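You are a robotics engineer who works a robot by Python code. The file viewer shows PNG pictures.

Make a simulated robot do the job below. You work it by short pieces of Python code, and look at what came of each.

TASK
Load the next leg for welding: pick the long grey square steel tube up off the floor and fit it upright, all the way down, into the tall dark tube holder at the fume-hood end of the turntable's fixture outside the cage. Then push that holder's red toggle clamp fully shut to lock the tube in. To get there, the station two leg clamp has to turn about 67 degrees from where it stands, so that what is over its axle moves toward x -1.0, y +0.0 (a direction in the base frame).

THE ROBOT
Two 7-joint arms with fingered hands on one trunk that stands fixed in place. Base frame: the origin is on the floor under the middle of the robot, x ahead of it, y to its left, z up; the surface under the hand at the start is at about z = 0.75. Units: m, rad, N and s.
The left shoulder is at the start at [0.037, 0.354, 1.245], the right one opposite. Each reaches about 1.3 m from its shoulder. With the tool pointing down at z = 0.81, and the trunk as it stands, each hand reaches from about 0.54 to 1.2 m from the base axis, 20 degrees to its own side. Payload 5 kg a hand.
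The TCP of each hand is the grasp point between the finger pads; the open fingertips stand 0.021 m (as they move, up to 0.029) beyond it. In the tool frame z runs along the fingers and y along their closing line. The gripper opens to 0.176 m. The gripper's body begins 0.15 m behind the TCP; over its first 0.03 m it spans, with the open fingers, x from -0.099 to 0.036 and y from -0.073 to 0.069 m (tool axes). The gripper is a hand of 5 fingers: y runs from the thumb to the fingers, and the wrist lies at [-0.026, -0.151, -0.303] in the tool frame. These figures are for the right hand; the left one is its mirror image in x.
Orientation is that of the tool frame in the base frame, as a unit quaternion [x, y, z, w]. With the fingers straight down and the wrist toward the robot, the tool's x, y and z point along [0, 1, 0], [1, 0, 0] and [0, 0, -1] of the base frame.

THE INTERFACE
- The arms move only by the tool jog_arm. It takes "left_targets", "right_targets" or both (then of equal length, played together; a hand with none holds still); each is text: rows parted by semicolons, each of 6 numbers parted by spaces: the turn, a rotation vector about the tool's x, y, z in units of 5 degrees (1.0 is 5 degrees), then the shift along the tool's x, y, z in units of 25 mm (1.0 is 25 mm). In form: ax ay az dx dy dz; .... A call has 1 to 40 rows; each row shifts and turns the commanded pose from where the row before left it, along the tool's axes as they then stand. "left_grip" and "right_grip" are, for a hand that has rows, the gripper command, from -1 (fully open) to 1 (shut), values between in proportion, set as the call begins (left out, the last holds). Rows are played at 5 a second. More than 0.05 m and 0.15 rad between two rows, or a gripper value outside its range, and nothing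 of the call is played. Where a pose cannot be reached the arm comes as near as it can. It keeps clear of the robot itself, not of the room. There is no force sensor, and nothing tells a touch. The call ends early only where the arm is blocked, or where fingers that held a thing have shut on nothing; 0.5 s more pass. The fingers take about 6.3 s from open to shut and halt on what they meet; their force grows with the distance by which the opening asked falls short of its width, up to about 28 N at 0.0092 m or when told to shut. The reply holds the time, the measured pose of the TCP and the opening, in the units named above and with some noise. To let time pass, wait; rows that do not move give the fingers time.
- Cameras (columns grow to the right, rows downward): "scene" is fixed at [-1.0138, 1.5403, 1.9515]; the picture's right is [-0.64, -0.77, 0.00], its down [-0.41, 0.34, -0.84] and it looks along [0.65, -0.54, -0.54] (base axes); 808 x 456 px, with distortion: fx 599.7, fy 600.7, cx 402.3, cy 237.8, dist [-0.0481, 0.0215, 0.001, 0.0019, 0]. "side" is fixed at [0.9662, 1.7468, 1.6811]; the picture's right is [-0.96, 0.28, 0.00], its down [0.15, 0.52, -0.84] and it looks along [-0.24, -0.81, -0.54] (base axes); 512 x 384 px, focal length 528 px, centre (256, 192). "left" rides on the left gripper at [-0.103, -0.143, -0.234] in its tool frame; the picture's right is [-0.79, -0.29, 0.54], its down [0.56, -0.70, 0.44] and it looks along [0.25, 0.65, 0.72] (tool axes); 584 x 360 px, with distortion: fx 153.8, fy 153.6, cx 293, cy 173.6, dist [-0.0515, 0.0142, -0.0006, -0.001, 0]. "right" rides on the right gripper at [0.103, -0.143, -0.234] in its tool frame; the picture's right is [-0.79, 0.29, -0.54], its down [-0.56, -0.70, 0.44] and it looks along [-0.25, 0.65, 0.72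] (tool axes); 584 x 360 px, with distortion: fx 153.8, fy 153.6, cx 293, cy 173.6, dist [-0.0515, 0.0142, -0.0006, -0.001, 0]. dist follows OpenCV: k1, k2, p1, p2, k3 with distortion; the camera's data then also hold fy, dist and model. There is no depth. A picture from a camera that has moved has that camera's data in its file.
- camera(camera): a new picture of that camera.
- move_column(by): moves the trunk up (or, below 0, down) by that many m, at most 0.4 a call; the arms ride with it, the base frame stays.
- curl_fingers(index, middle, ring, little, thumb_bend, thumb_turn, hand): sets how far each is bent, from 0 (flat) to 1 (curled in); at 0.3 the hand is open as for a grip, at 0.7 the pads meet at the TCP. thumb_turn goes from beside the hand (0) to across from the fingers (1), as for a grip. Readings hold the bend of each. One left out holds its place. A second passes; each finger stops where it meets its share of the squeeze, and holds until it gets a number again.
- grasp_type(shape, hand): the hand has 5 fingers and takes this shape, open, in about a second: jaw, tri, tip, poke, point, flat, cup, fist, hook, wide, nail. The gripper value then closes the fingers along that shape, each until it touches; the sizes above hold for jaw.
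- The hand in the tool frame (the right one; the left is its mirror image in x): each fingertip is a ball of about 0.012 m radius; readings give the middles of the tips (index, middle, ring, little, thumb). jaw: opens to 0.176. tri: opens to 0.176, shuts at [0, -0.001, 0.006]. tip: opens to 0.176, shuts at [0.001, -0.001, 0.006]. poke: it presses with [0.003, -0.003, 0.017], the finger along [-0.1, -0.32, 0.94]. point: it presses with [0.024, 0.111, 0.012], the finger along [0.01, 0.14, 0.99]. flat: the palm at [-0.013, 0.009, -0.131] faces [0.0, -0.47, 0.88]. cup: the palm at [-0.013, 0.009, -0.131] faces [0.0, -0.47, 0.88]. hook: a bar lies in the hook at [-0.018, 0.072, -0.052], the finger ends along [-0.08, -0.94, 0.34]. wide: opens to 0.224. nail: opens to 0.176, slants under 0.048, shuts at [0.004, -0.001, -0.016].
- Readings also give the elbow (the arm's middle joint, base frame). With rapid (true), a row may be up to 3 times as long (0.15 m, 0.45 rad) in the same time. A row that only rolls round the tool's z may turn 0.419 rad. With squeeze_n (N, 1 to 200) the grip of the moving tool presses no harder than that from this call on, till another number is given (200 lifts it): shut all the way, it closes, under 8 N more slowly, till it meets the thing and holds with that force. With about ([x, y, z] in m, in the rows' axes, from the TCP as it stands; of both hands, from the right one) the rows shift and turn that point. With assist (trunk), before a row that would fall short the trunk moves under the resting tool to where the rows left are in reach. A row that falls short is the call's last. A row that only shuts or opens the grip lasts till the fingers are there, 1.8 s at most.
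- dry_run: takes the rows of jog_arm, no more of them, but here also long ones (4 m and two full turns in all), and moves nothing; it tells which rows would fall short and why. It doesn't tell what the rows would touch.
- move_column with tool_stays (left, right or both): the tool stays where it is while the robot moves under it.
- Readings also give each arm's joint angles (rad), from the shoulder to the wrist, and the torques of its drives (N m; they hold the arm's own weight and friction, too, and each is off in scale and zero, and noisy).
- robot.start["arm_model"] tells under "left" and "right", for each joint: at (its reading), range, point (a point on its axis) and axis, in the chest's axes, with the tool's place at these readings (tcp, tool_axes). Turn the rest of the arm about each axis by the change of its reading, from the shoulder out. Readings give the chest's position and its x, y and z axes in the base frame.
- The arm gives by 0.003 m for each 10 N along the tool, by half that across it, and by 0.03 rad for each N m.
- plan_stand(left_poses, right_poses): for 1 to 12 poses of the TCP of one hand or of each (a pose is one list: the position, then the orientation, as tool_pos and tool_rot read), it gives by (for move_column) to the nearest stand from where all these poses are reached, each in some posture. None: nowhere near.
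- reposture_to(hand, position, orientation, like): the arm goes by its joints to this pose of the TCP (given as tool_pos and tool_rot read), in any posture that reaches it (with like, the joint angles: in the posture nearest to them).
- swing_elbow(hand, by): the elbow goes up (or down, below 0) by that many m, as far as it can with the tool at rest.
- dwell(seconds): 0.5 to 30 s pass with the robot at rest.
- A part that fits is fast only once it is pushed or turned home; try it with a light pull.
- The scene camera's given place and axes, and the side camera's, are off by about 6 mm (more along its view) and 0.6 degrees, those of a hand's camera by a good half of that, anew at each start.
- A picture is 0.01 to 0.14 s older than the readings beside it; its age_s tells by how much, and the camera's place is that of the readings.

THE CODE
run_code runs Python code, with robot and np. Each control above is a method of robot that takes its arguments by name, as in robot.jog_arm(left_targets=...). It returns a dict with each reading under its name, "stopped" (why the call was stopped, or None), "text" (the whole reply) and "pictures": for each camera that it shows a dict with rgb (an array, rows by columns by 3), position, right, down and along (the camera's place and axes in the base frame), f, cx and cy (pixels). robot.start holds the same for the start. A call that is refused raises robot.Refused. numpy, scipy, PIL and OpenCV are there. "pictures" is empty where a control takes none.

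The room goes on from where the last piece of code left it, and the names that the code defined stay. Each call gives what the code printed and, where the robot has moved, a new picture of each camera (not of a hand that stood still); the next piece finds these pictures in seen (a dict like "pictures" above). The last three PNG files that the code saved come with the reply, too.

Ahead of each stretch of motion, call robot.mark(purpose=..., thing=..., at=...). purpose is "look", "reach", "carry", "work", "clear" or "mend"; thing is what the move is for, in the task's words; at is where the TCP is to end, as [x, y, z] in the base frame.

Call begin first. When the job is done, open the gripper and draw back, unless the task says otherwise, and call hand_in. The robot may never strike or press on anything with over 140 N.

Request:
begin()

```text
The code runs in /workdir/runs/start0.
t: 0.0
left_tool_pos: [0.6274, 0.5442, 1.0724]
left_tool_rot: [0.708, 0.707, 0.0, 0.0]
left_grip_width: 0.1754
left_shape: jaw
left_bend: [0.3, 0.3, 0.3, 0.3, 0.3, 0.97]
left_fingertips: [[-0.0112, 0.0992, 0.006], [0.0194, 0.1003, 0.0061], [0.0485, 0.1009, 0.0004], [0.0749, 0.0981, -0.0319], [0.0004, -0.1009, 0.0042]]
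left_joint angles: [0.665, 0.986, 0.038, 2.225, 1.07, -1.888, 0.541]
left_joint torques: [26.34, 30.81, 23.9, 5.96, -1.98, 6.73, 0.02]
left_elbow: [0.2207, 0.7699, 1.0395]
right_tool_pos: [0.7641, -0.0116, 1.1302]
right_tool_rot: [0.708, 0.707, 0.0, 0.0]
right_grip_width: 0.1756
right_shape: jaw
right_bend: [0.3, 0.3, 0.3, 0.3, 0.3, 0.97]
right_fingertips: [[0.0105, 0.1, 0.0062], [-0.0191, 0.0994, 0.0073], [-0.0471, 0.1012, 0.0003], [-0.0749, 0.098, -0.0321], [0.0001, -0.1014, 0.0046]]
right_joint angles: [1.421, 0.147, -0.892, 1.759, 0.689, -2.04, 1.073]
right_joint torques: [58.62, -6.41, 20.86, 8.22, -3.9, 2.88, 1.13]
right_elbow: [0.5299, -0.4004, 1.1592]
trunk travel left (down, up): [-0.404, 0.397]
chest position: [0.0358, 0.0011, 1.2453]
chest axes: [[0.9966, -0.0004, -0.0823], [0.0004, 1.0, -0.0001], [0.0823, 0.0001, 0.9966]]
at 0 s; pictures: scene, right, left, side
```

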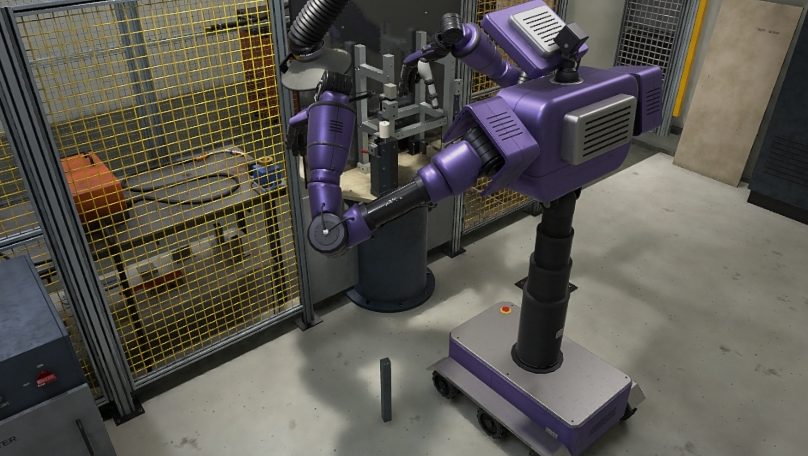

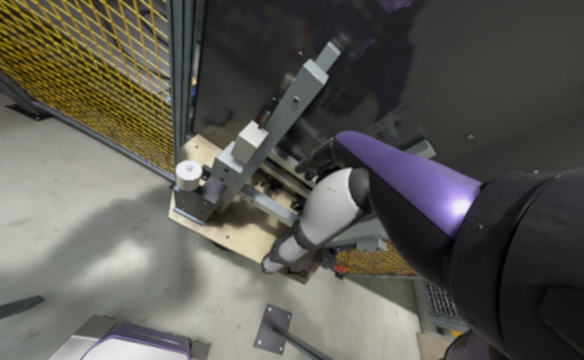

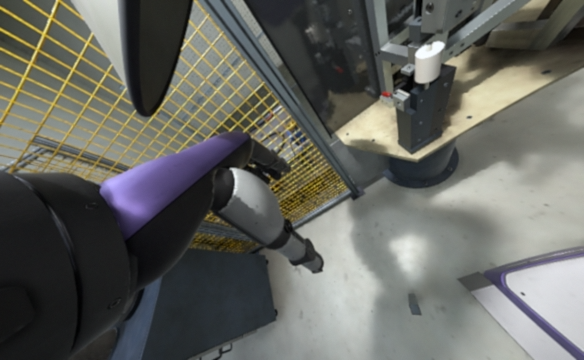

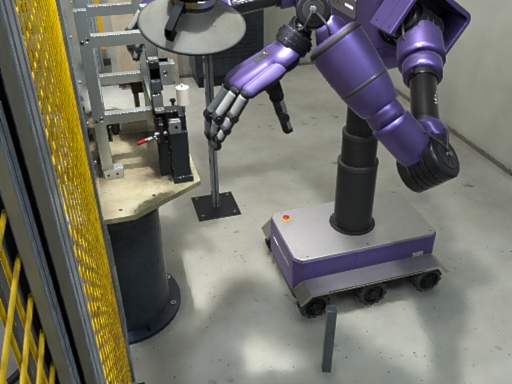

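```python
import cv2, json
from PIL import Image
print(robot.start.keys())
for k,v in robot.start['pictures'].items():
    print(k,{a:(b if a!='rgb' else b.shape) for a,b in v.items()})
print(robot.start['arm_model'])
def crop(p,box,s,name):
    im=p['rgb'] if isinstance(p,dict) else p
    x0,y0,x1,y1=box
    c=cv2.resize(np.ascontiguousarray(im[y0:y1,x0:x1]),None,fx=s,fy=s,interpolation=cv2.INTER_CUBIC)
    Image.fromarray(c).save(name)
P0=robot.start['pictures']
crop(P0['scene'],(330,30,470,210),6,'a.png')
crop(P0['side'],(90,40,230,210),6,'b.png')
crop(P0['left'],(340,0,500,180),6,'c.png')
```

```text
dict_keys(['stopped', 'text', 't', 'left_tool_pos', 'left_tool_rot', 'left_grip_width', 'left_shape', 'left_bend', 'left_fingertips', 'left_joint angles', 'left_joint torques', 'left_elbow', 'right_tool_pos', 'right_tool_rot', 'right_grip_width', 'right_shape', 'right_bend', 'right_fingertips', 'right_joint angles', 'right_joint torques', 'right_elbow', 'trunk travel left (down, up)', 'chest position', 'chest axes', 'pictures', 'arm_model'])
scene {'position': array([-1.0138,  1.5403,  1.9515]), 'right': array([-0.6394, -0.7688,  0.    ]), 'down': array([-0.4119,  0.3425, -0.8444]), 'along': array([ 0.6492, -0.5399, -0.5357]), 'f': 599.7, 'cx': 402.3, 'cy': 237.8, 'fy': 600.7, 'dist': array([-0.0481,  0.0215,  0.001 ,  0.0019,  0.    ]), 'model': 'radial', 'age_s': 0.047, 'rgb': (456, 808, 3)}
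right {'position': array([0.621 , 0.0906, 1.3627]), 'right': array([ 0.2871, -0.7906,  0.5409]), 'down': array([-0.7028, -0.5575, -0.4419]), 'along': array([ 0.6509, -0.2533, -0.7156]), 'f': 153.8, 'cx': 293.0, 'cy': 173.6, 'fy': 153.6, 'dist': array([-0.0515,  0.0142, -0.0006, -0.001 ,  0.    ]), 'model': 'radial', 'age_s': 0.038, 'rgb': (360, 584, 3)}
left {'position': array([0.4847, 0.4417, 1.3084]), 'right': array([-0.2906, -0.7882, -0.5424]), 'down': array([-0.7024,  0.5607, -0.4384]), 'along': array([ 0.6496,  0.2537, -0.7167]), 'f': 153.8, 'cx': 293.0, 'cy': 173.6, 'fy': 153.6, 'dist': array([-0.0515,  0.0142, -0.0006, -0.001 ,  0.    ]), 'model': 'radial', 'age_s': 0.046, 'rgb': (360, 584, 3)}
side {'position': array([0.9662, 1.7468, 1.6811]), 'right': array([-0.9602,  0.2793,  0.    ]), 'down': array([ 0.1506,  0.5178, -0.8422]), 'along': array([-0.2352, -0.8086, -0.5392]), 'f': 527.5, 'cx': 256.0, 'cy': 192.0, 'age_s': 0.036, 'rgb': (384, 512, 3)}
{'left': {'at': [0.66462, 0.98698, 0.03892, 2.22547, 1.07041, -1.88862, 0.54053], 'range': [[-1.15192, 2.96706], [-0.40143, 2.56563], [-2.56563, 2.56563], [0.03491, 2.51327], [-2.86234, 2.86234], [-2.00713, 2.00713], [-3.00197, 3.00197]], 'point': [[0.0021, 0.2682, -0.0005], [0.0021, 0.3539, -0.0005], [0.0539, 0.4789, -0.0647], [0.2027, 0.7713, -0.1906], [0.2872, 0.7236, -0.0736], [0.4094, 0.5697, 0.1704], [0.4465, 0.5699, 0.1299]], 'axis': [[0.0, -1.0, -0.0001], [0.7782, -0.0001, 0.628], [-0.3462, -0.8344, 0.4289], [0.5539, -0.5507, -0.6244], [-0.3898, 0.4912, -0.779], [-0.3798, -0.8563, -0.3499], [-0.675, -0.002, 0.7378]], 'slides': [False, False, False, False, False, False, False], 'tcp': [0.5882, 0.5443, -0.1166], 'tool_axes': [[0.0002, 1.0, 0.0029], [0.9955, -0.0005, 0.0951], [0.0951, 0.0029, -0.9955]]}, 'right':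 {'at': [1.42157, 0.14678, -0.89256, 1.76016, 0.68993, -2.03959, 1.07338], 'range': [[-1.15192, 2.96706], [-0.40143, 2.56563], [-2.56563, 2.56563], [0.03491, 2.51327], [-2.86234, 2.86234], [-2.00713, 2.00713], [-3.00197, 3.00197]], 'point': [[0.0021, -0.2686, -0.0006], [0.0021, -0.3543, -0.0006], [0.1489, -0.3762, -0.0205], [0.4987, -0.399, -0.0447], [0.5368, -0.2834, 0.0462], [0.5397, -0.0377, 0.2407], [0.5768, -0.0378, 0.2001]], 'axis': [[0.0, -1.0, -0.0001], [-0.1344, 0.0001, -0.9909], [0.9803, -0.1463, -0.133], [0.0137, -0.6207, 0.7839], [0.0092, 0.784, 0.6207], [0.647, -0.4779, 0.5941], [0.676, -0.0009, -0.7369]], 'slides': [False, False, False, False, False, False, False], 'tcp': [0.7189, -0.0117, -0.0461], 'tool_axes': [[0.0013, 1.0, 0.0], [0.9953, -0.0013, 0.0964], [0.0964, -0.0002, -0.9953]]}}
at 0 s; pictures: a.png, b.png, c.png
```

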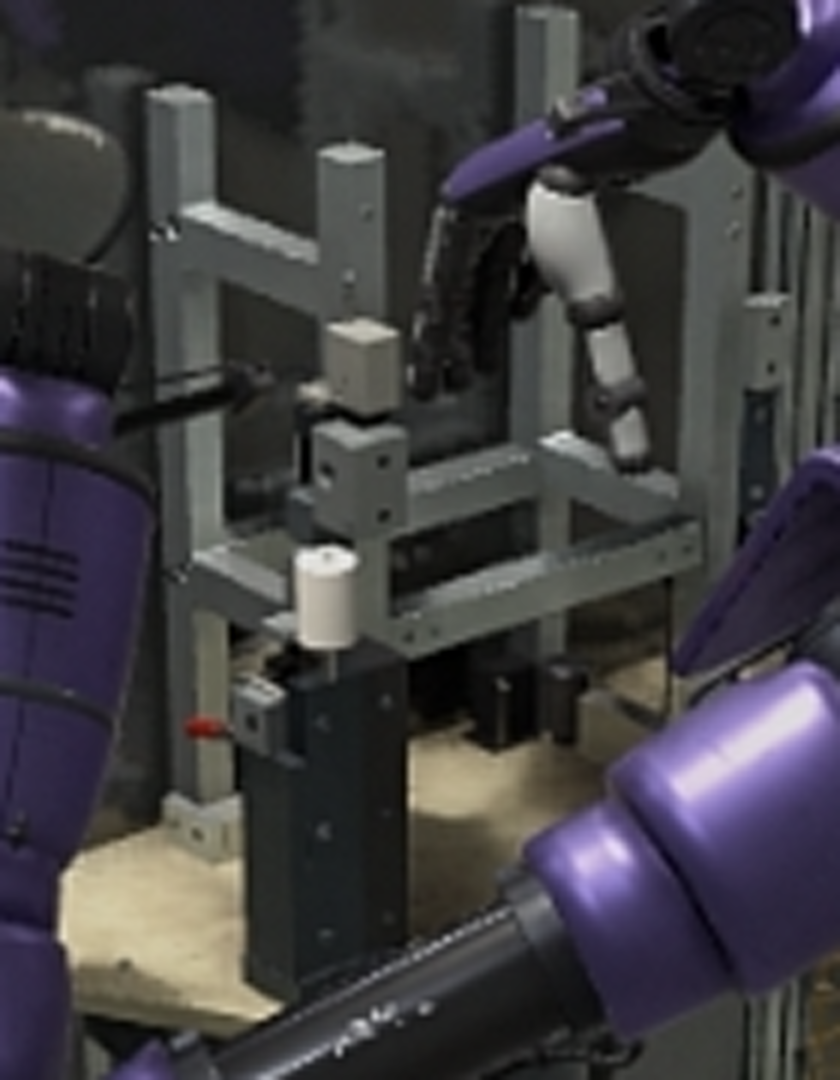

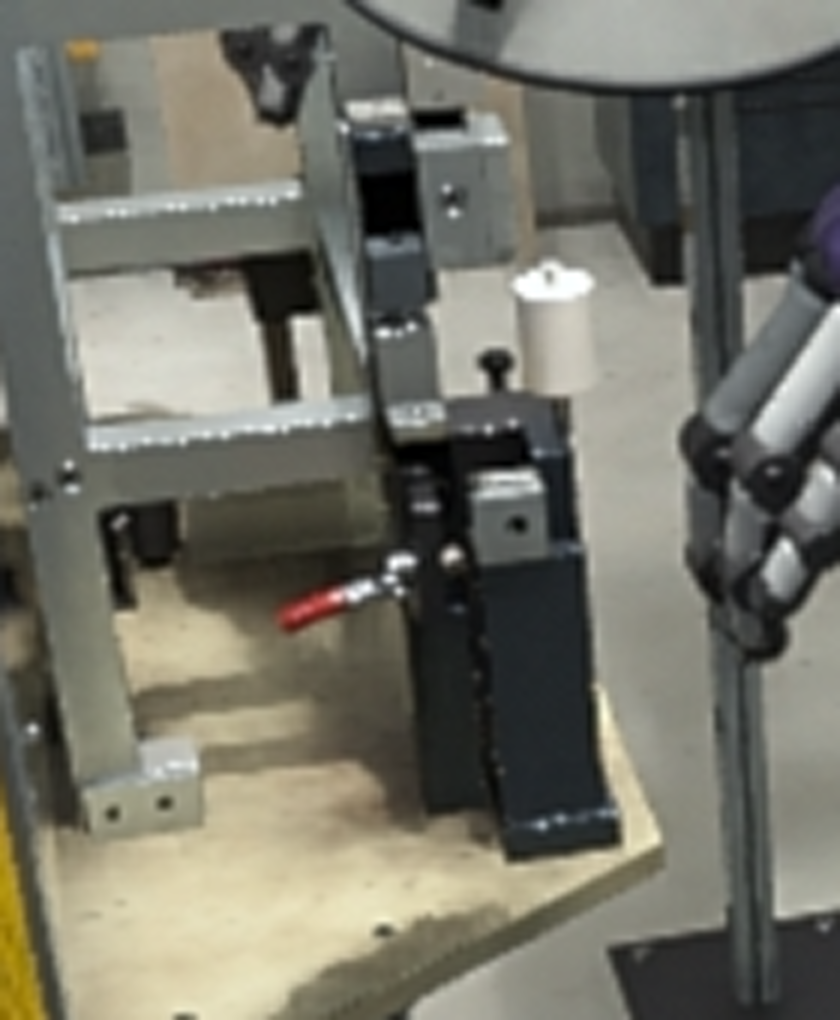

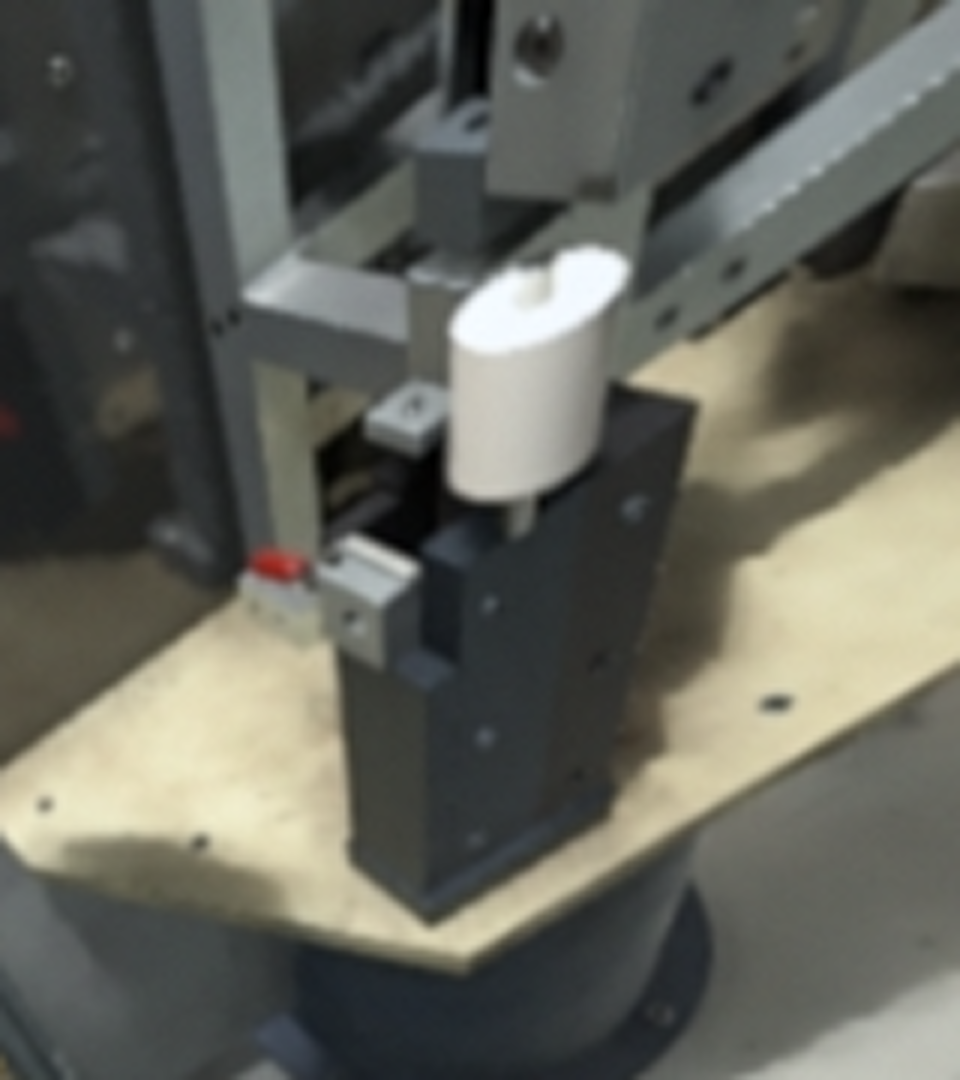

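```python
def grab(cam,n=8):
    ps=[robot.camera(camera=cam) for _ in range(n)]
    p=dict(ps[-1]['pictures'][cam])
    p['rgb']=np.clip(np.mean([q['pictures'][cam]['rgb'].astype(float) for q in ps],0),0,255).astype(np.uint8)
    for k in ['position','right','down','along']:
        p[k]=np.mean([q['pictures'][cam][k] for q in ps],0)
    p['t']=ps[-1].get('t')
    return p
A={c:grab(c) for c in ['scene','side','left','right']}
print([A[c]['t'] for c in A])
def crop(p,box,s,name,gamma=1.0,grid=10,pts=None):
    im=p['rgb'] if isinstance(p,dict) else p
    x0,y0,x1,y1=box
    c=cv2.resize(np.ascontiguousarray(im[y0:y1,x0:x1]),None,fx=s,fy=s,interpolation=cv2.INTER_CUBIC)
    if gamma!=1: c=(255*(c/255.)**gamma).astype(np.uint8)
    c=np.ascontiguousarray(c)
    if grid:
        for x in range((x0//grid+1)*grid,x1,grid):
            X=int((x-x0+.5)*s); cv2.line(c,(X,0),(X,8),(0,255,255),1); cv2.putText(c,str(x),(X-12,20),0,0.38,(0,255,255),1)
        for y in range((y0//grid+1)*grid,y1,grid):
            Y=int((y-y0+.5)*s); cv2.line(c,(0,Y),(8,Y),(0,255,255),1); cv2.putText(c,str(y),(10,Y+4),0,0.38,(0,255,255),1)
    if pts is not None:
        for q in pts:
            cv2.circle(c,(int(round((q[0]-x0+.5)*s)),int(round((q[1]-y0+.5)*s))),3,(255,0,255),1)
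    Image.fromarray(c).save(name)
    return c
crop(A['right'],(150,110,290,250),7,'a.png',0.65)
crop(A['side'],(125,75,205,190),10,'b.png',0.6)
crop(A['scene'],(350,105,415,205),11,'c.png',0.6)
```

```text
[None, None, None, None]
at 0 s; pictures: a.png, b.png, c.png
```

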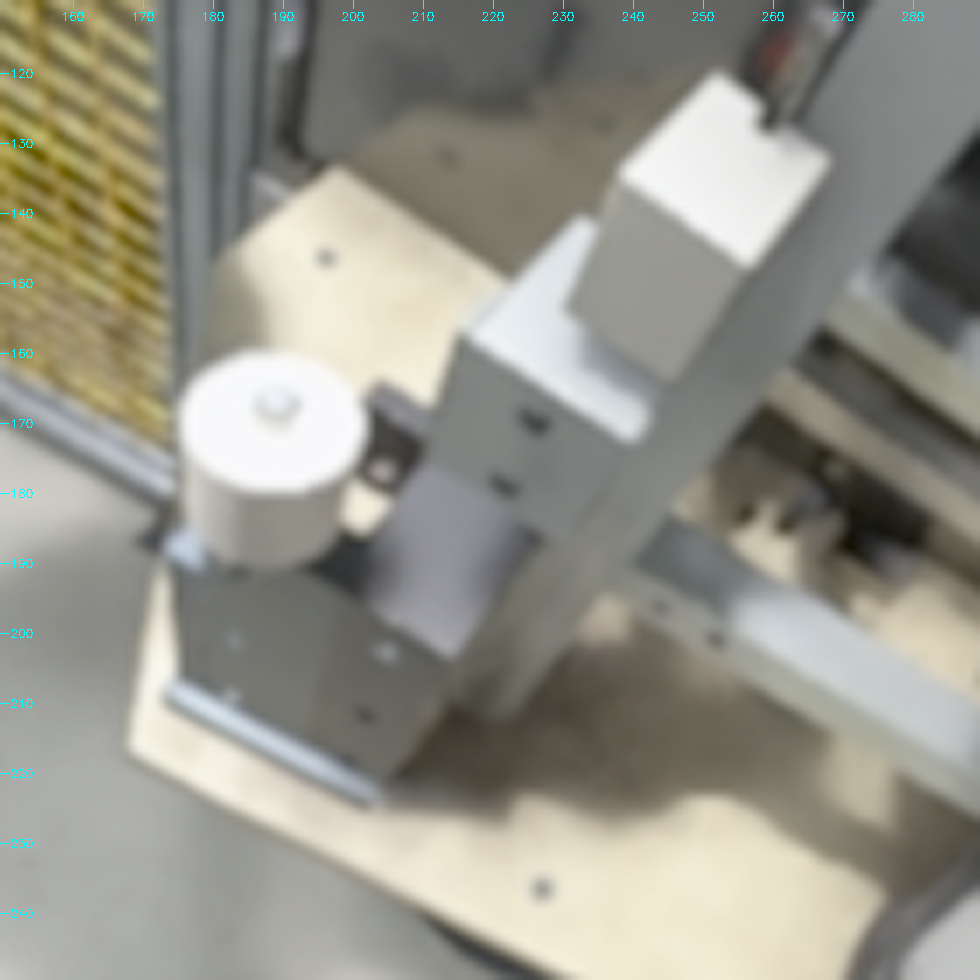

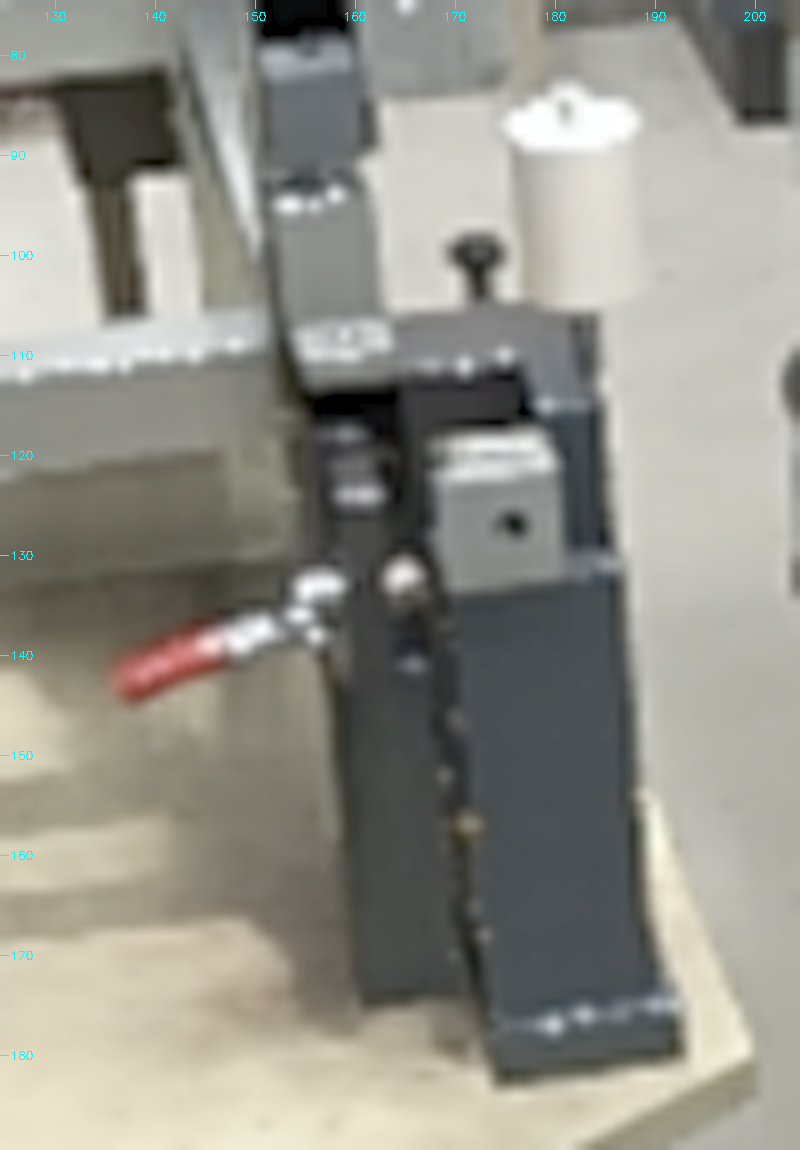

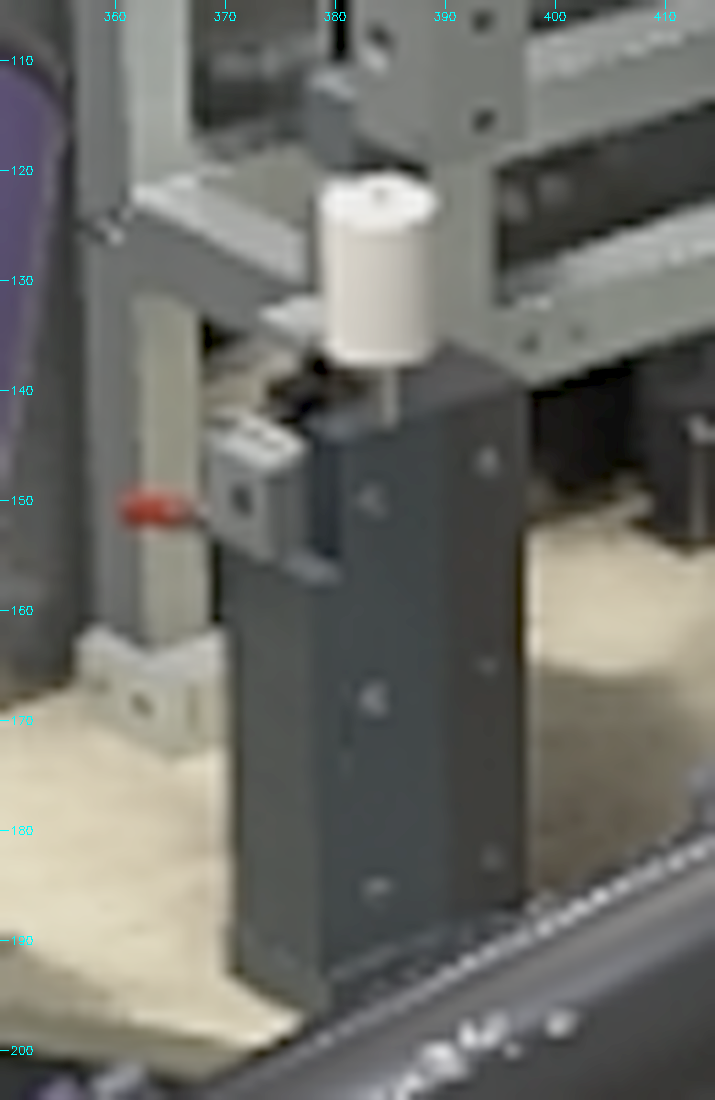

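```python
crop(A['left'],(370,30,470,165),8,'a.png',0.6)
c1=crop(A['side'],(310,295,350,380),11,'b.png',0.8)
c2=crop(A['scene'],(365,345,405,430),11,'c.png',0.8)
Image.fromarray(np.hstack([c1,c2])).save('b.png')
c1=crop(A['left'],(395,280,435,325),12,'c.png',0.8)
c2=crop(A['right'],(0,280,55,325),12,'c.png',0.8)
Image.fromarray(np.hstack([c1,c2])).save('c.png')
```

```text
at 0 s; pictures: a.png, b.png, c.png
```

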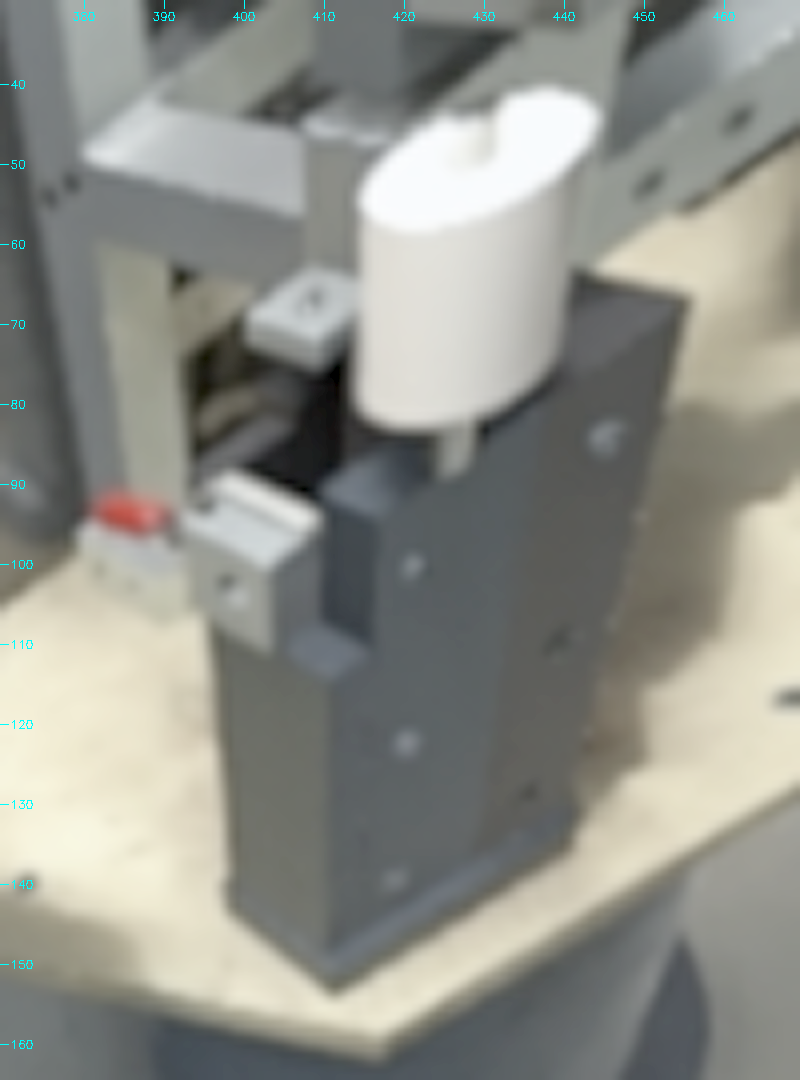

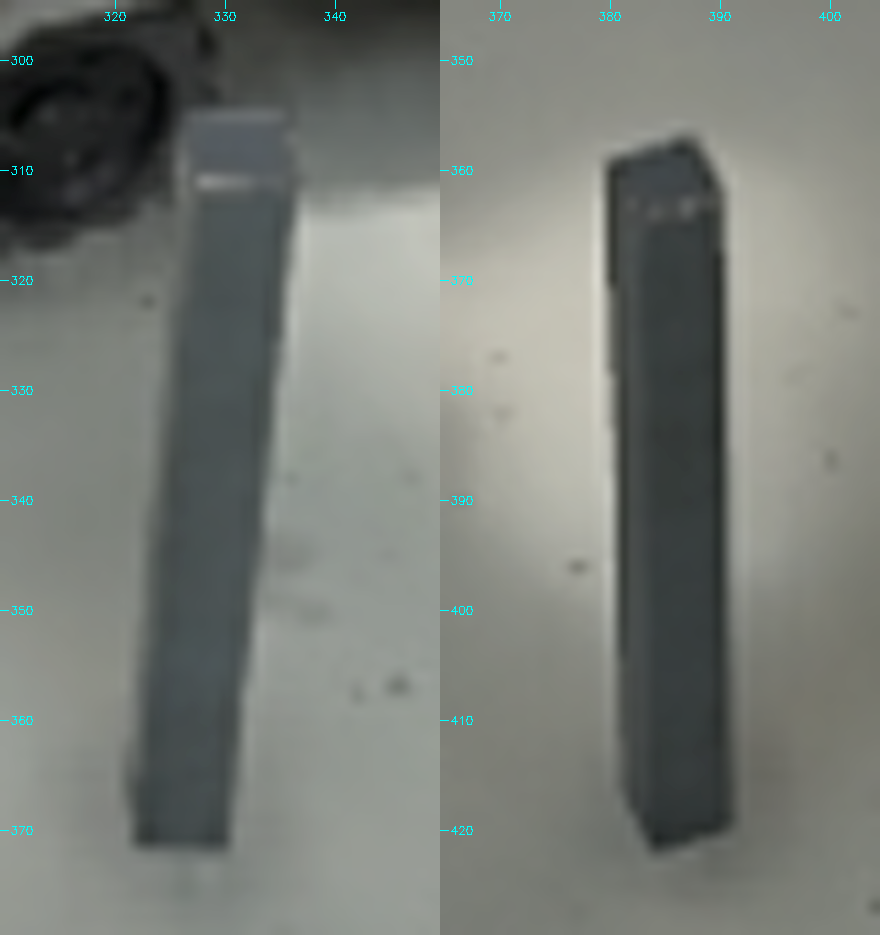

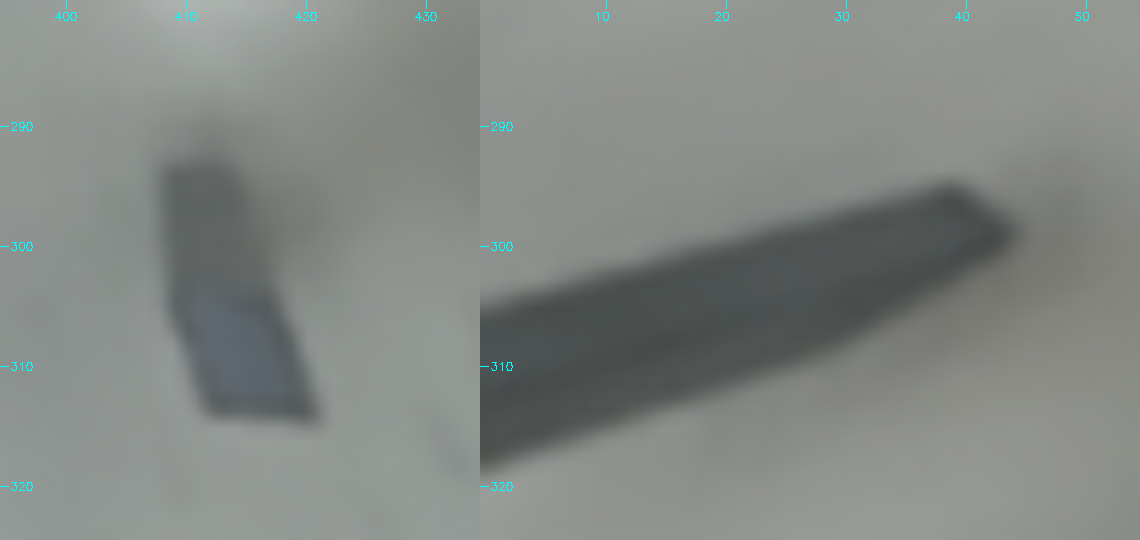

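```python
from scipy.spatial.transform import Rotation as Rot
from scipy.optimize import least_squares
np.set_printoptions(precision=4,suppress=True,linewidth=160)
def Rm(p):
    M=np.array([p['right'],p['down'],p['along']],float).T
    U,S,Vt=np.linalg.svd(M); return U@Vt
def proj(p,X):
    X=np.atleast_2d(np.array(X,float))
    c=(X-p['position'])@Rm(p)
    x=c[:,0]/c[:,2]; y=c[:,1]/c[:,2]
    d=p.get('dist',None)
    if d is not None:
        k1,k2,p1,p2,k3=d; r2=x*x+y*y; f=1+k1*r2+k2*r2**2+k3*r2**3
        x,y=x*f+2*p1*x*y+p2*(r2+2*x*x), y*f+p1*(r2+2*y*y)+2*p2*x*y
    return np.stack([p['f']*x+p['cx'],p.get('fy',p['f'])*y+p['cy']],1)
def ray(p,uv):
    xd=(uv[0]-p['cx'])/p['f']; yd=(uv[1]-p['cy'])/p.get('fy',p['f'])
    x,y=xd,yd
    d=p.get('dist',None)
    if d is not None:
        k1,k2,p1,p2,k3=d
        def F(v):
            x,y=v; r2=x*x+y*y; f=1+k1*r2+k2*r2**2+k3*r2**3
            return [x*f+2*p1*x*y+p2*(r2+2*x*x)-xd, y*f+p1*(r2+2*y*y)+2*p2*x*y-yd]
        x,y=least_squares(F,[xd,yd]).x
    v=Rm(p)@np.array([x,y,1.]); return v/np.linalg.norm(v)
def onplane(p,uv,val,ax=2):
    r=ray(p,uv); return p['position']+r*(val-p['position'][ax])/r[ax]
def tri(obs):
    M=np.zeros((3,3)); b=np.zeros(3)
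    for p,uv in obs:
        r=ray(p,uv); Q=np.eye(3)-np.outer(r,r); M+=Q; b+=Q@p['position']
    X=np.linalg.solve(M,b)
    X=least_squares(lambda X:np.concatenate([proj(p,X)[0]-uv for p,uv in obs]),X).x
    return X,[np.round(proj(p,X)[0]-uv,1) for p,uv in obs]
F0={
'pin_top':{'scene':(384.2,121.2),'side':(181.2,84.0),'left':(429.3,43.8),'right':(189.3,167)},
'roller_top':{'scene':(384,123),'side':(181.6,86.6),'left':(429,49.3),'right':(188.6,169.8)},
'table_corner':{'side':(200,180),'left':(417.3,159.3),'right':(167.8,216.7)},
'holder_top_nr':{'scene':(397.3,138.7),'left':(455.8,66.8),'right':(214.3,203.5),'side':(181,104.7)},
'base_corner':{'side':(193,180),'left':(411.3,154),'right':(173,208.8)},
'grey_hole':{'scene':(371.6,149.8),'side':(175.6,126.8),'left':(398.3,103)},
'red':{'scene':(363.5,150.8),'side':(141,140.7),'left':(385.5,93.5)},
'wall_top_corner':{'scene':(380.7,144.5),'side':(183.5,115.2),'left':(417,94)},
'step_corner':{'scene':(378.3,157.4),'side':(186.5,131.5),'left':(411,114)},
'tube_top':{'scene':(385,360.8),'side':(331.3,308),'left':(414.8,309.3)},
}
for k,v in F0.items():
    print(k,*tri([(A[c],np.array(uv)) for c,uv in v.items()]))
print(onplane(A['side'],(321.7,371.6),0),onplane(A['side'],(330.4,372),0))
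print(onplane(A['scene'],(384,422.3),0),onplane(A['scene'],(391.3,419.5),0),onplane(A['scene'],(381,416.5),0))
print(onplane(A['left'],(408,293),0),onplane(A['left'],(414,293),0))
print(onplane(A['right'],(39,294.3),0),onplane(A['right'],(44.5,299),0))
```

```text
pin_top [0.7526 0.1754 1.0792] [array([-2.2, -0.3]), array([-0.1, -0.6]), array([2.2, 1.5]), array([ 0.5, -1.6])]
roller_top [0.7517 0.1757 1.0701] [array([-1.9,  0.2]), array([-0. , -0.5]), array([2.2, 1.3]), array([ 0.5, -1.8])]
table_corner [0.7209 0.211  0.7416] [array([-0.5,  0. ]), array([0.7, 0.3]), array([-0.2, -0.5])]
holder_top_nr [0.7512 0.1081 0.9834] [array([-1.7,  0.7]), array([1.7, 1.2]), array([ 0.3, -1.3]), array([-0.6, -1. ])]
base_corner [0.7458 0.2134 0.748 ] [array([-0.7, -0.2]), array([0.3, 0.4]), array([-0.2, -0.1])]
grey_hole [0.7878 0.2158 0.9553] [array([-2.4,  0.1]), array([-0.5, -0.6]), array([1.4, 0.5])]
red [0.8981 0.1754 0.9023] [array([-2. , -0.1]), array([-0.4, -0.6]), array([1.5, 0.7])]
wall_top_corner [0.7565 0.1927 0.9809] [array([-2.3,  0.5]), array([-0.4, -0.4]), array([1.1, 0.2])]
step_corner [0.7536 0.2087 0.9307] [array([-2.4,  0.3]), array([-0.5, -0.5]), array([1.3, 0.4])]
tube_top [0.3295 0.5139 0.3194] [array([-0.8,  0.4]), array([-0.4, -0.3]), array([0.5, 0.2])]
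[0.3484 0.5306 0.    ] [0.3169 0.5417 0.    ]
[0.3149 0.5335 0.    ] [0.3071 0.5013 0.    ] [0.3466 0.5243 0.    ]
[0.3531 0.5222 0.    ] [0.3441 0.4931 0.    ]
[0.3542 0.519  0.    ] [0.3442 0.4893 0.    ]
at 0 s; pictures: none, as the robot has not moved
```

```python
crop(A['scene'],(260,0,480,220),5,'a.png',0.65,grid=20)
crop(A['side'],(60,0,310,230),5,'b.png',0.7,grid=20)
crop(A['left'],(0,0,584,360),2,'c.png',0.7,grid=20)
```

```text
at 0 s; pictures: a.png, b.png, c.png
```

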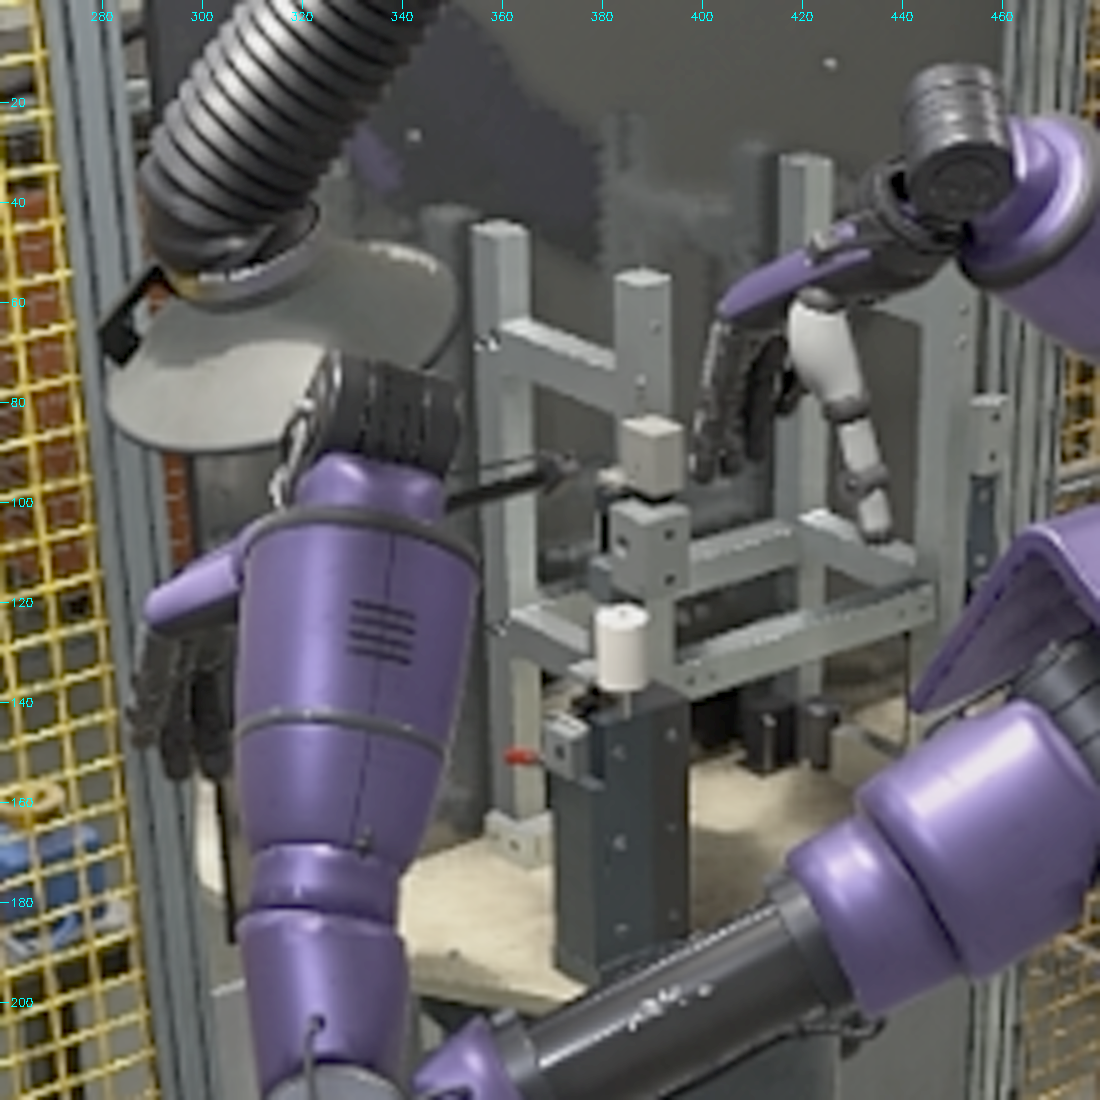

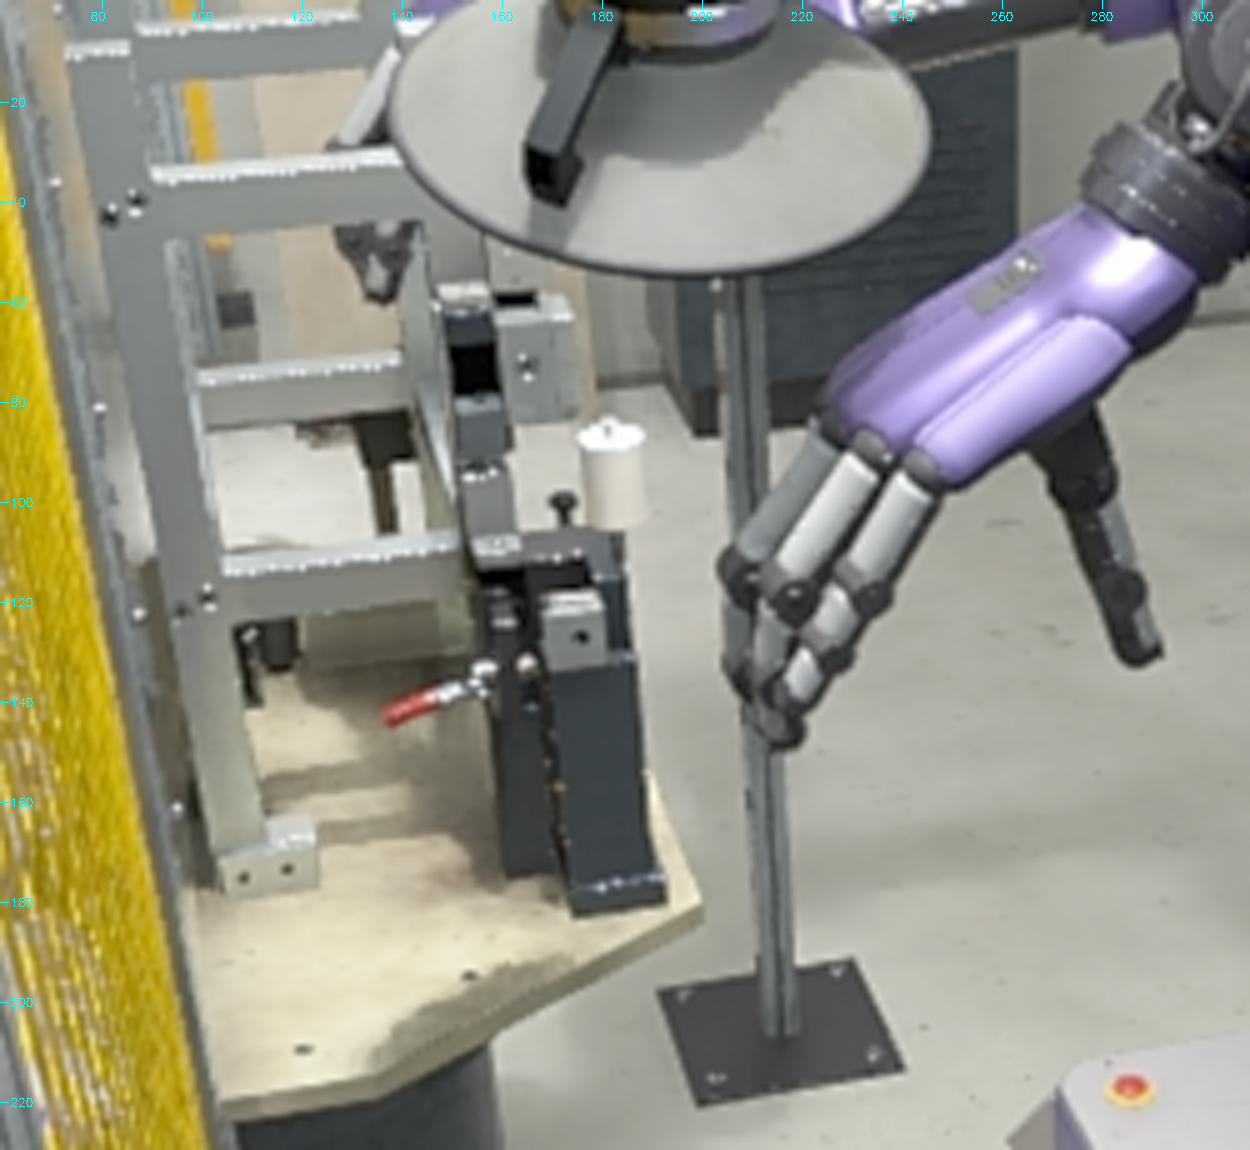

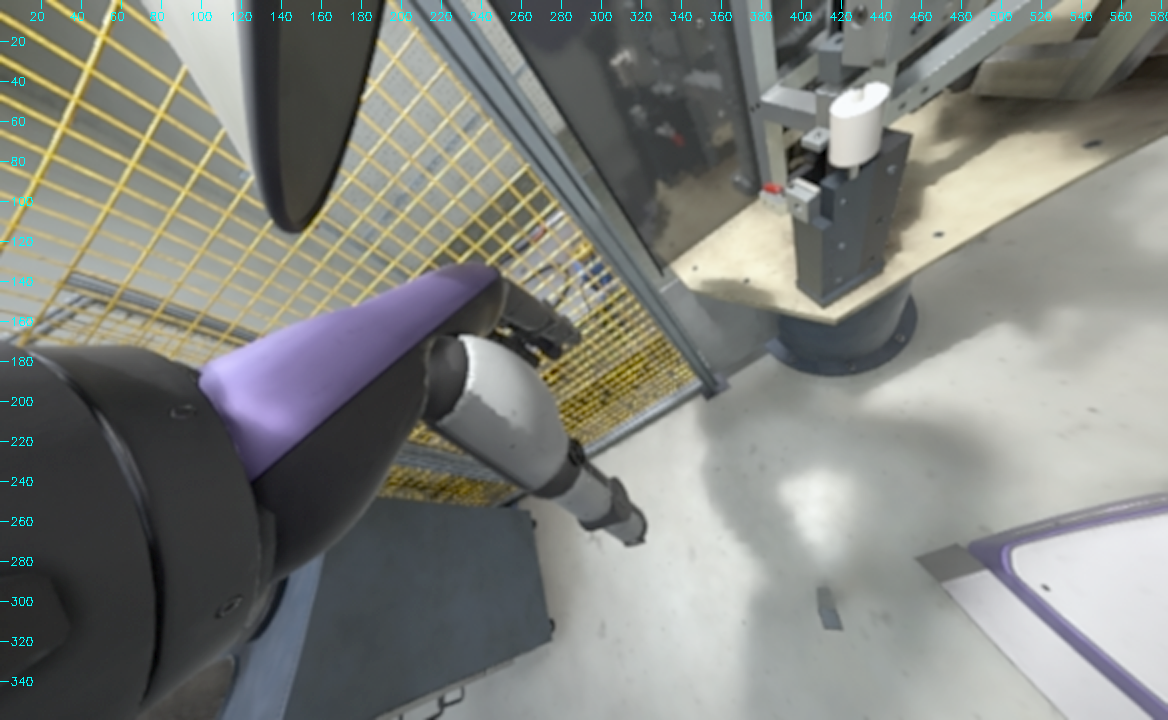

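```python
hood={'side':[(137,21),(246,26),(198,54.8),(160,48),(230,47),(143,3),(238,9)],
      'scene':[(280.4,78),(299,90.3),(352,58),(335,47.5),(287,87),(346,71)],
      'left':[(146,116.5),(127,90),(170,80),(184,35),(190,0),(117,30)]}
def circ(v,n=360):
    t=np.linspace(0,2*np.pi,n)
    L=np.stack([v[3]*np.cos(t),v[6]*np.sin(t),0*t],1)
    return Rot.from_rotvec([v[4],v[5],v[7]]).apply(L)+v[:3]
def res(v):
    C=circ(v,2000); out=[]
    for c,pts in hood.items():
        cc=(C-A[c]['position'])@Rm(A[c]); m=(cc[:,2]>0.01)&(np.hypot(cc[:,0],cc[:,1])<2.2*cc[:,2])
        u=proj(A[c],C[m])
        for q in pts: out.append(np.min(np.linalg.norm(u-q,axis=1)) if len(u) else 100)
    return out
r=least_squares(res,[0.78,0.55,1.3,0.13,0,0,0.15,0],diff_step=1e-3); print(r.x,np.round(r.fun,1))
G={
'post_front_top':{'scene':(388,54.5),'right':(315,68)},
'post_back_top':{'scene':(359.5,45),'right':(334,46)},
'beige_top_c1':{'scene':(389.5,86.5),'right':(238.5,134.5)},
'beige_top_c2':{'scene':(396,84.6),'right':(256.5,147.5)},
'greyblk_top_c1':{'scene':(389,103.3),'right':(216.3,157.5),'side':(174,62.5)},
'greyblk_bot_c1':{'scene':(389,120.5),'side':(175,83),'left':(443,33)},
'greyblk_top_c2':{'scene':(397.3,101),'right':(240,172.5)},
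'smallplate':{'side':(159,108.5),'left':(408.6,67)},
'bluegrey_top':{'side':(155.5,79),'left':(419,20)},
'backfoot':{'scene':(362.7,168.6),'side':(117,173.3)},
'tablehole1':{'side':(120.3,209.3),'left':(347,133.5),'right':(196,146.4)},
'tablehole2':{'side':(153.5,194.5),'left':(372.8,140)},
'tablehole3':{'left':(468.5,117),'right':(227,236.5)},
'postfoot':{'scene':(308,322),'left':(356,192)},
'estop':{'scene':(505,309),'side':(285.7,216.5)},
}
for k,v in G.items():
    print(k,*tri([(A[c],np.array(uv)) for c,uv in v.items()]))
```

```text
[ 0.751   0.4698  1.348   0.1341 -0.2519 -0.2695  0.1318 -1.5119] [0.2 2.2 0.9 2.  0.5 0.8 2.5 3.4 0.3 1.4 0.9 2.2 2.2 0.4 0.4 0.3 0.1 1.8 0.9]
post_front_top [0.8119 0.0942 1.3105] [array([0.1, 0.6]), array([ 0.1, -0.1])]
post_back_top [1.0018 0.0923 1.3095] [array([-0. ,  0.5]), array([ 0.2, -0.1])]
beige_top_c1 [0.7664 0.1249 1.2039] [array([-0., -0.]), array([-0.,  0.])]
beige_top_c2 [0.7628 0.0966 1.2072] [array([-0.3, -0.2]), array([-0. ,  0.1])]
greyblk_top_c1 [0.7609 0.1391 1.1368] [array([-1.3,  1. ]), array([ 0.6, -0. ]), array([ 1.1, -0.6])]
greyblk_bot_c1 [0.7685 0.1369 1.0696] [array([-1.9, -0.7]), array([-0.7, -0.5]), array([1. , 0.7])]
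greyblk_top_c2 [0.7568 0.0964 1.1425] [array([-0.5, -0.3]), array([0. , 0.2])]
smallplate [0.8287 0.1558 0.9997] [array([-0.7, -1.2]), array([0.3, 1. ])]
bluegrey_top [0.8268 0.1361 1.0892] [array([-0.3, -0.7]), array([0.1, 0.4])]
backfoot [0.9893 0.1096 0.7585] [array([-0.3,  1.1]), array([-0.3, -0.8])]
tablehole1 [0.9959 0.3169 0.744 ] [array([-0.7, -0.3]), array([1.2, 0.9]), array([-0.4, -0.7])]
tablehole2 [0.885  0.2659 0.7479] [array([-0.5, -0.4]), array([0.1, 0.7])]
tablehole3 [0.7507 0.0157 0.7459] [array([0.6, 0.5]), array([ 0.1, -1. ])]
postfoot [ 1.0688  0.4289 -0.0141] [array([-0.7, -0.2]), array([1.1, 0.2])]
estop [ 0.2799 -0.123   0.2751] [array([-0. ,  0.1]), array([-0. , -0.1])]
at 0 s; pictures: none, as the robot has not moved
```

```python
hoodv=r.x.copy()
print(Rot.from_rotvec([hoodv[4],hoodv[5],hoodv[7]]).apply([0,0,1]))
C=circ(hoodv,13); print(C)
crop(A['scene'],(270,0,370,100),10,'a.png',0.7,grid=10)
crop(A['right'],(0,0,584,360),2,'b.png',0.6,grid=20)
crop(A['scene'],(0,0,808,456),2,'c.png',0.7,grid=50)
for uv in [(307,48),(303,35),(328,0)]:
    for z in [1.4,1.45,1.5,1.55,1.6,1.65]: print(uv,onplane(A['scene'],uv,z))
Rdown=Rot.from_matrix(np.array([[0,1,0],[1,0,0],[0,0,-1.]]).T)
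def pose(p,R): return list(map(float,p))+list(map(float,R.as_quat()))
Rg=Rot.from_euler('z',-17,degrees=True)*Rdown
print(robot.plan_stand(left_poses=[pose([0.33,0.515,0.305],Rg),pose([0.79,0.175,1.41],Rdown),pose([0.79,0.175,1.09],Rdown)]))
```

```text
[-0.0182  0.3277  0.9446]
[[0.7564 0.3433 1.392 ]
 [0.8215 0.3632 1.3864]
 [0.8677 0.4116 1.3705]
 [0.8826 0.4756 1.3485]
 [0.8622 0.5381 1.3265]
 [0.8121 0.5823 1.3102]
 [0.7455 0.5964 1.304 ]
 [0.6805 0.5765 1.3097]
 [0.6343 0.5281 1.3256]
 [0.6193 0.464  1.3475]
 [0.6397 0.4015 1.3696]
 [0.6898 0.3573 1.3859]
 [0.7564 0.3433 1.392 ]]
(307, 48) [0.8103 0.454  1.4   ]
(307, 48) [0.6449 0.5525 1.45  ]
(307, 48) [0.4795 0.651  1.5   ]
(307, 48) [0.3141 0.7495 1.55  ]
(307, 48) [0.1488 0.848  1.6   ]
(307, 48) [-0.0166  0.9465  1.65  ]
(303, 35) [0.9772 0.3674 1.4   ]
(303, 35) [0.7967 0.4738 1.45  ]
(303, 35) [0.6162 0.5801 1.5   ]
(303, 35) [0.4357 0.6864 1.55  ]
(303, 35) [0.2552 0.7928 1.6   ]
(303, 35) [0.0747 0.8991 1.65  ]
(328, 0) [ 1.4734 -0.0745  1.4   ]
(328, 0) [1.2479 0.0719 1.45  ]
(328, 0) [1.0224 0.2183 1.5   ]
(328, 0) [0.7969 0.3647 1.55  ]
(328, 0) [0.5714 0.5111 1.6   ]
(328, 0) [0.3459 0.6575 1.65  ]
{'stopped': None, 'text': 'by: 0.0', 'by': 0.0, 'pictures': {}}
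at 0 s; pictures: scene, side, a.png, b.png, c.png
```

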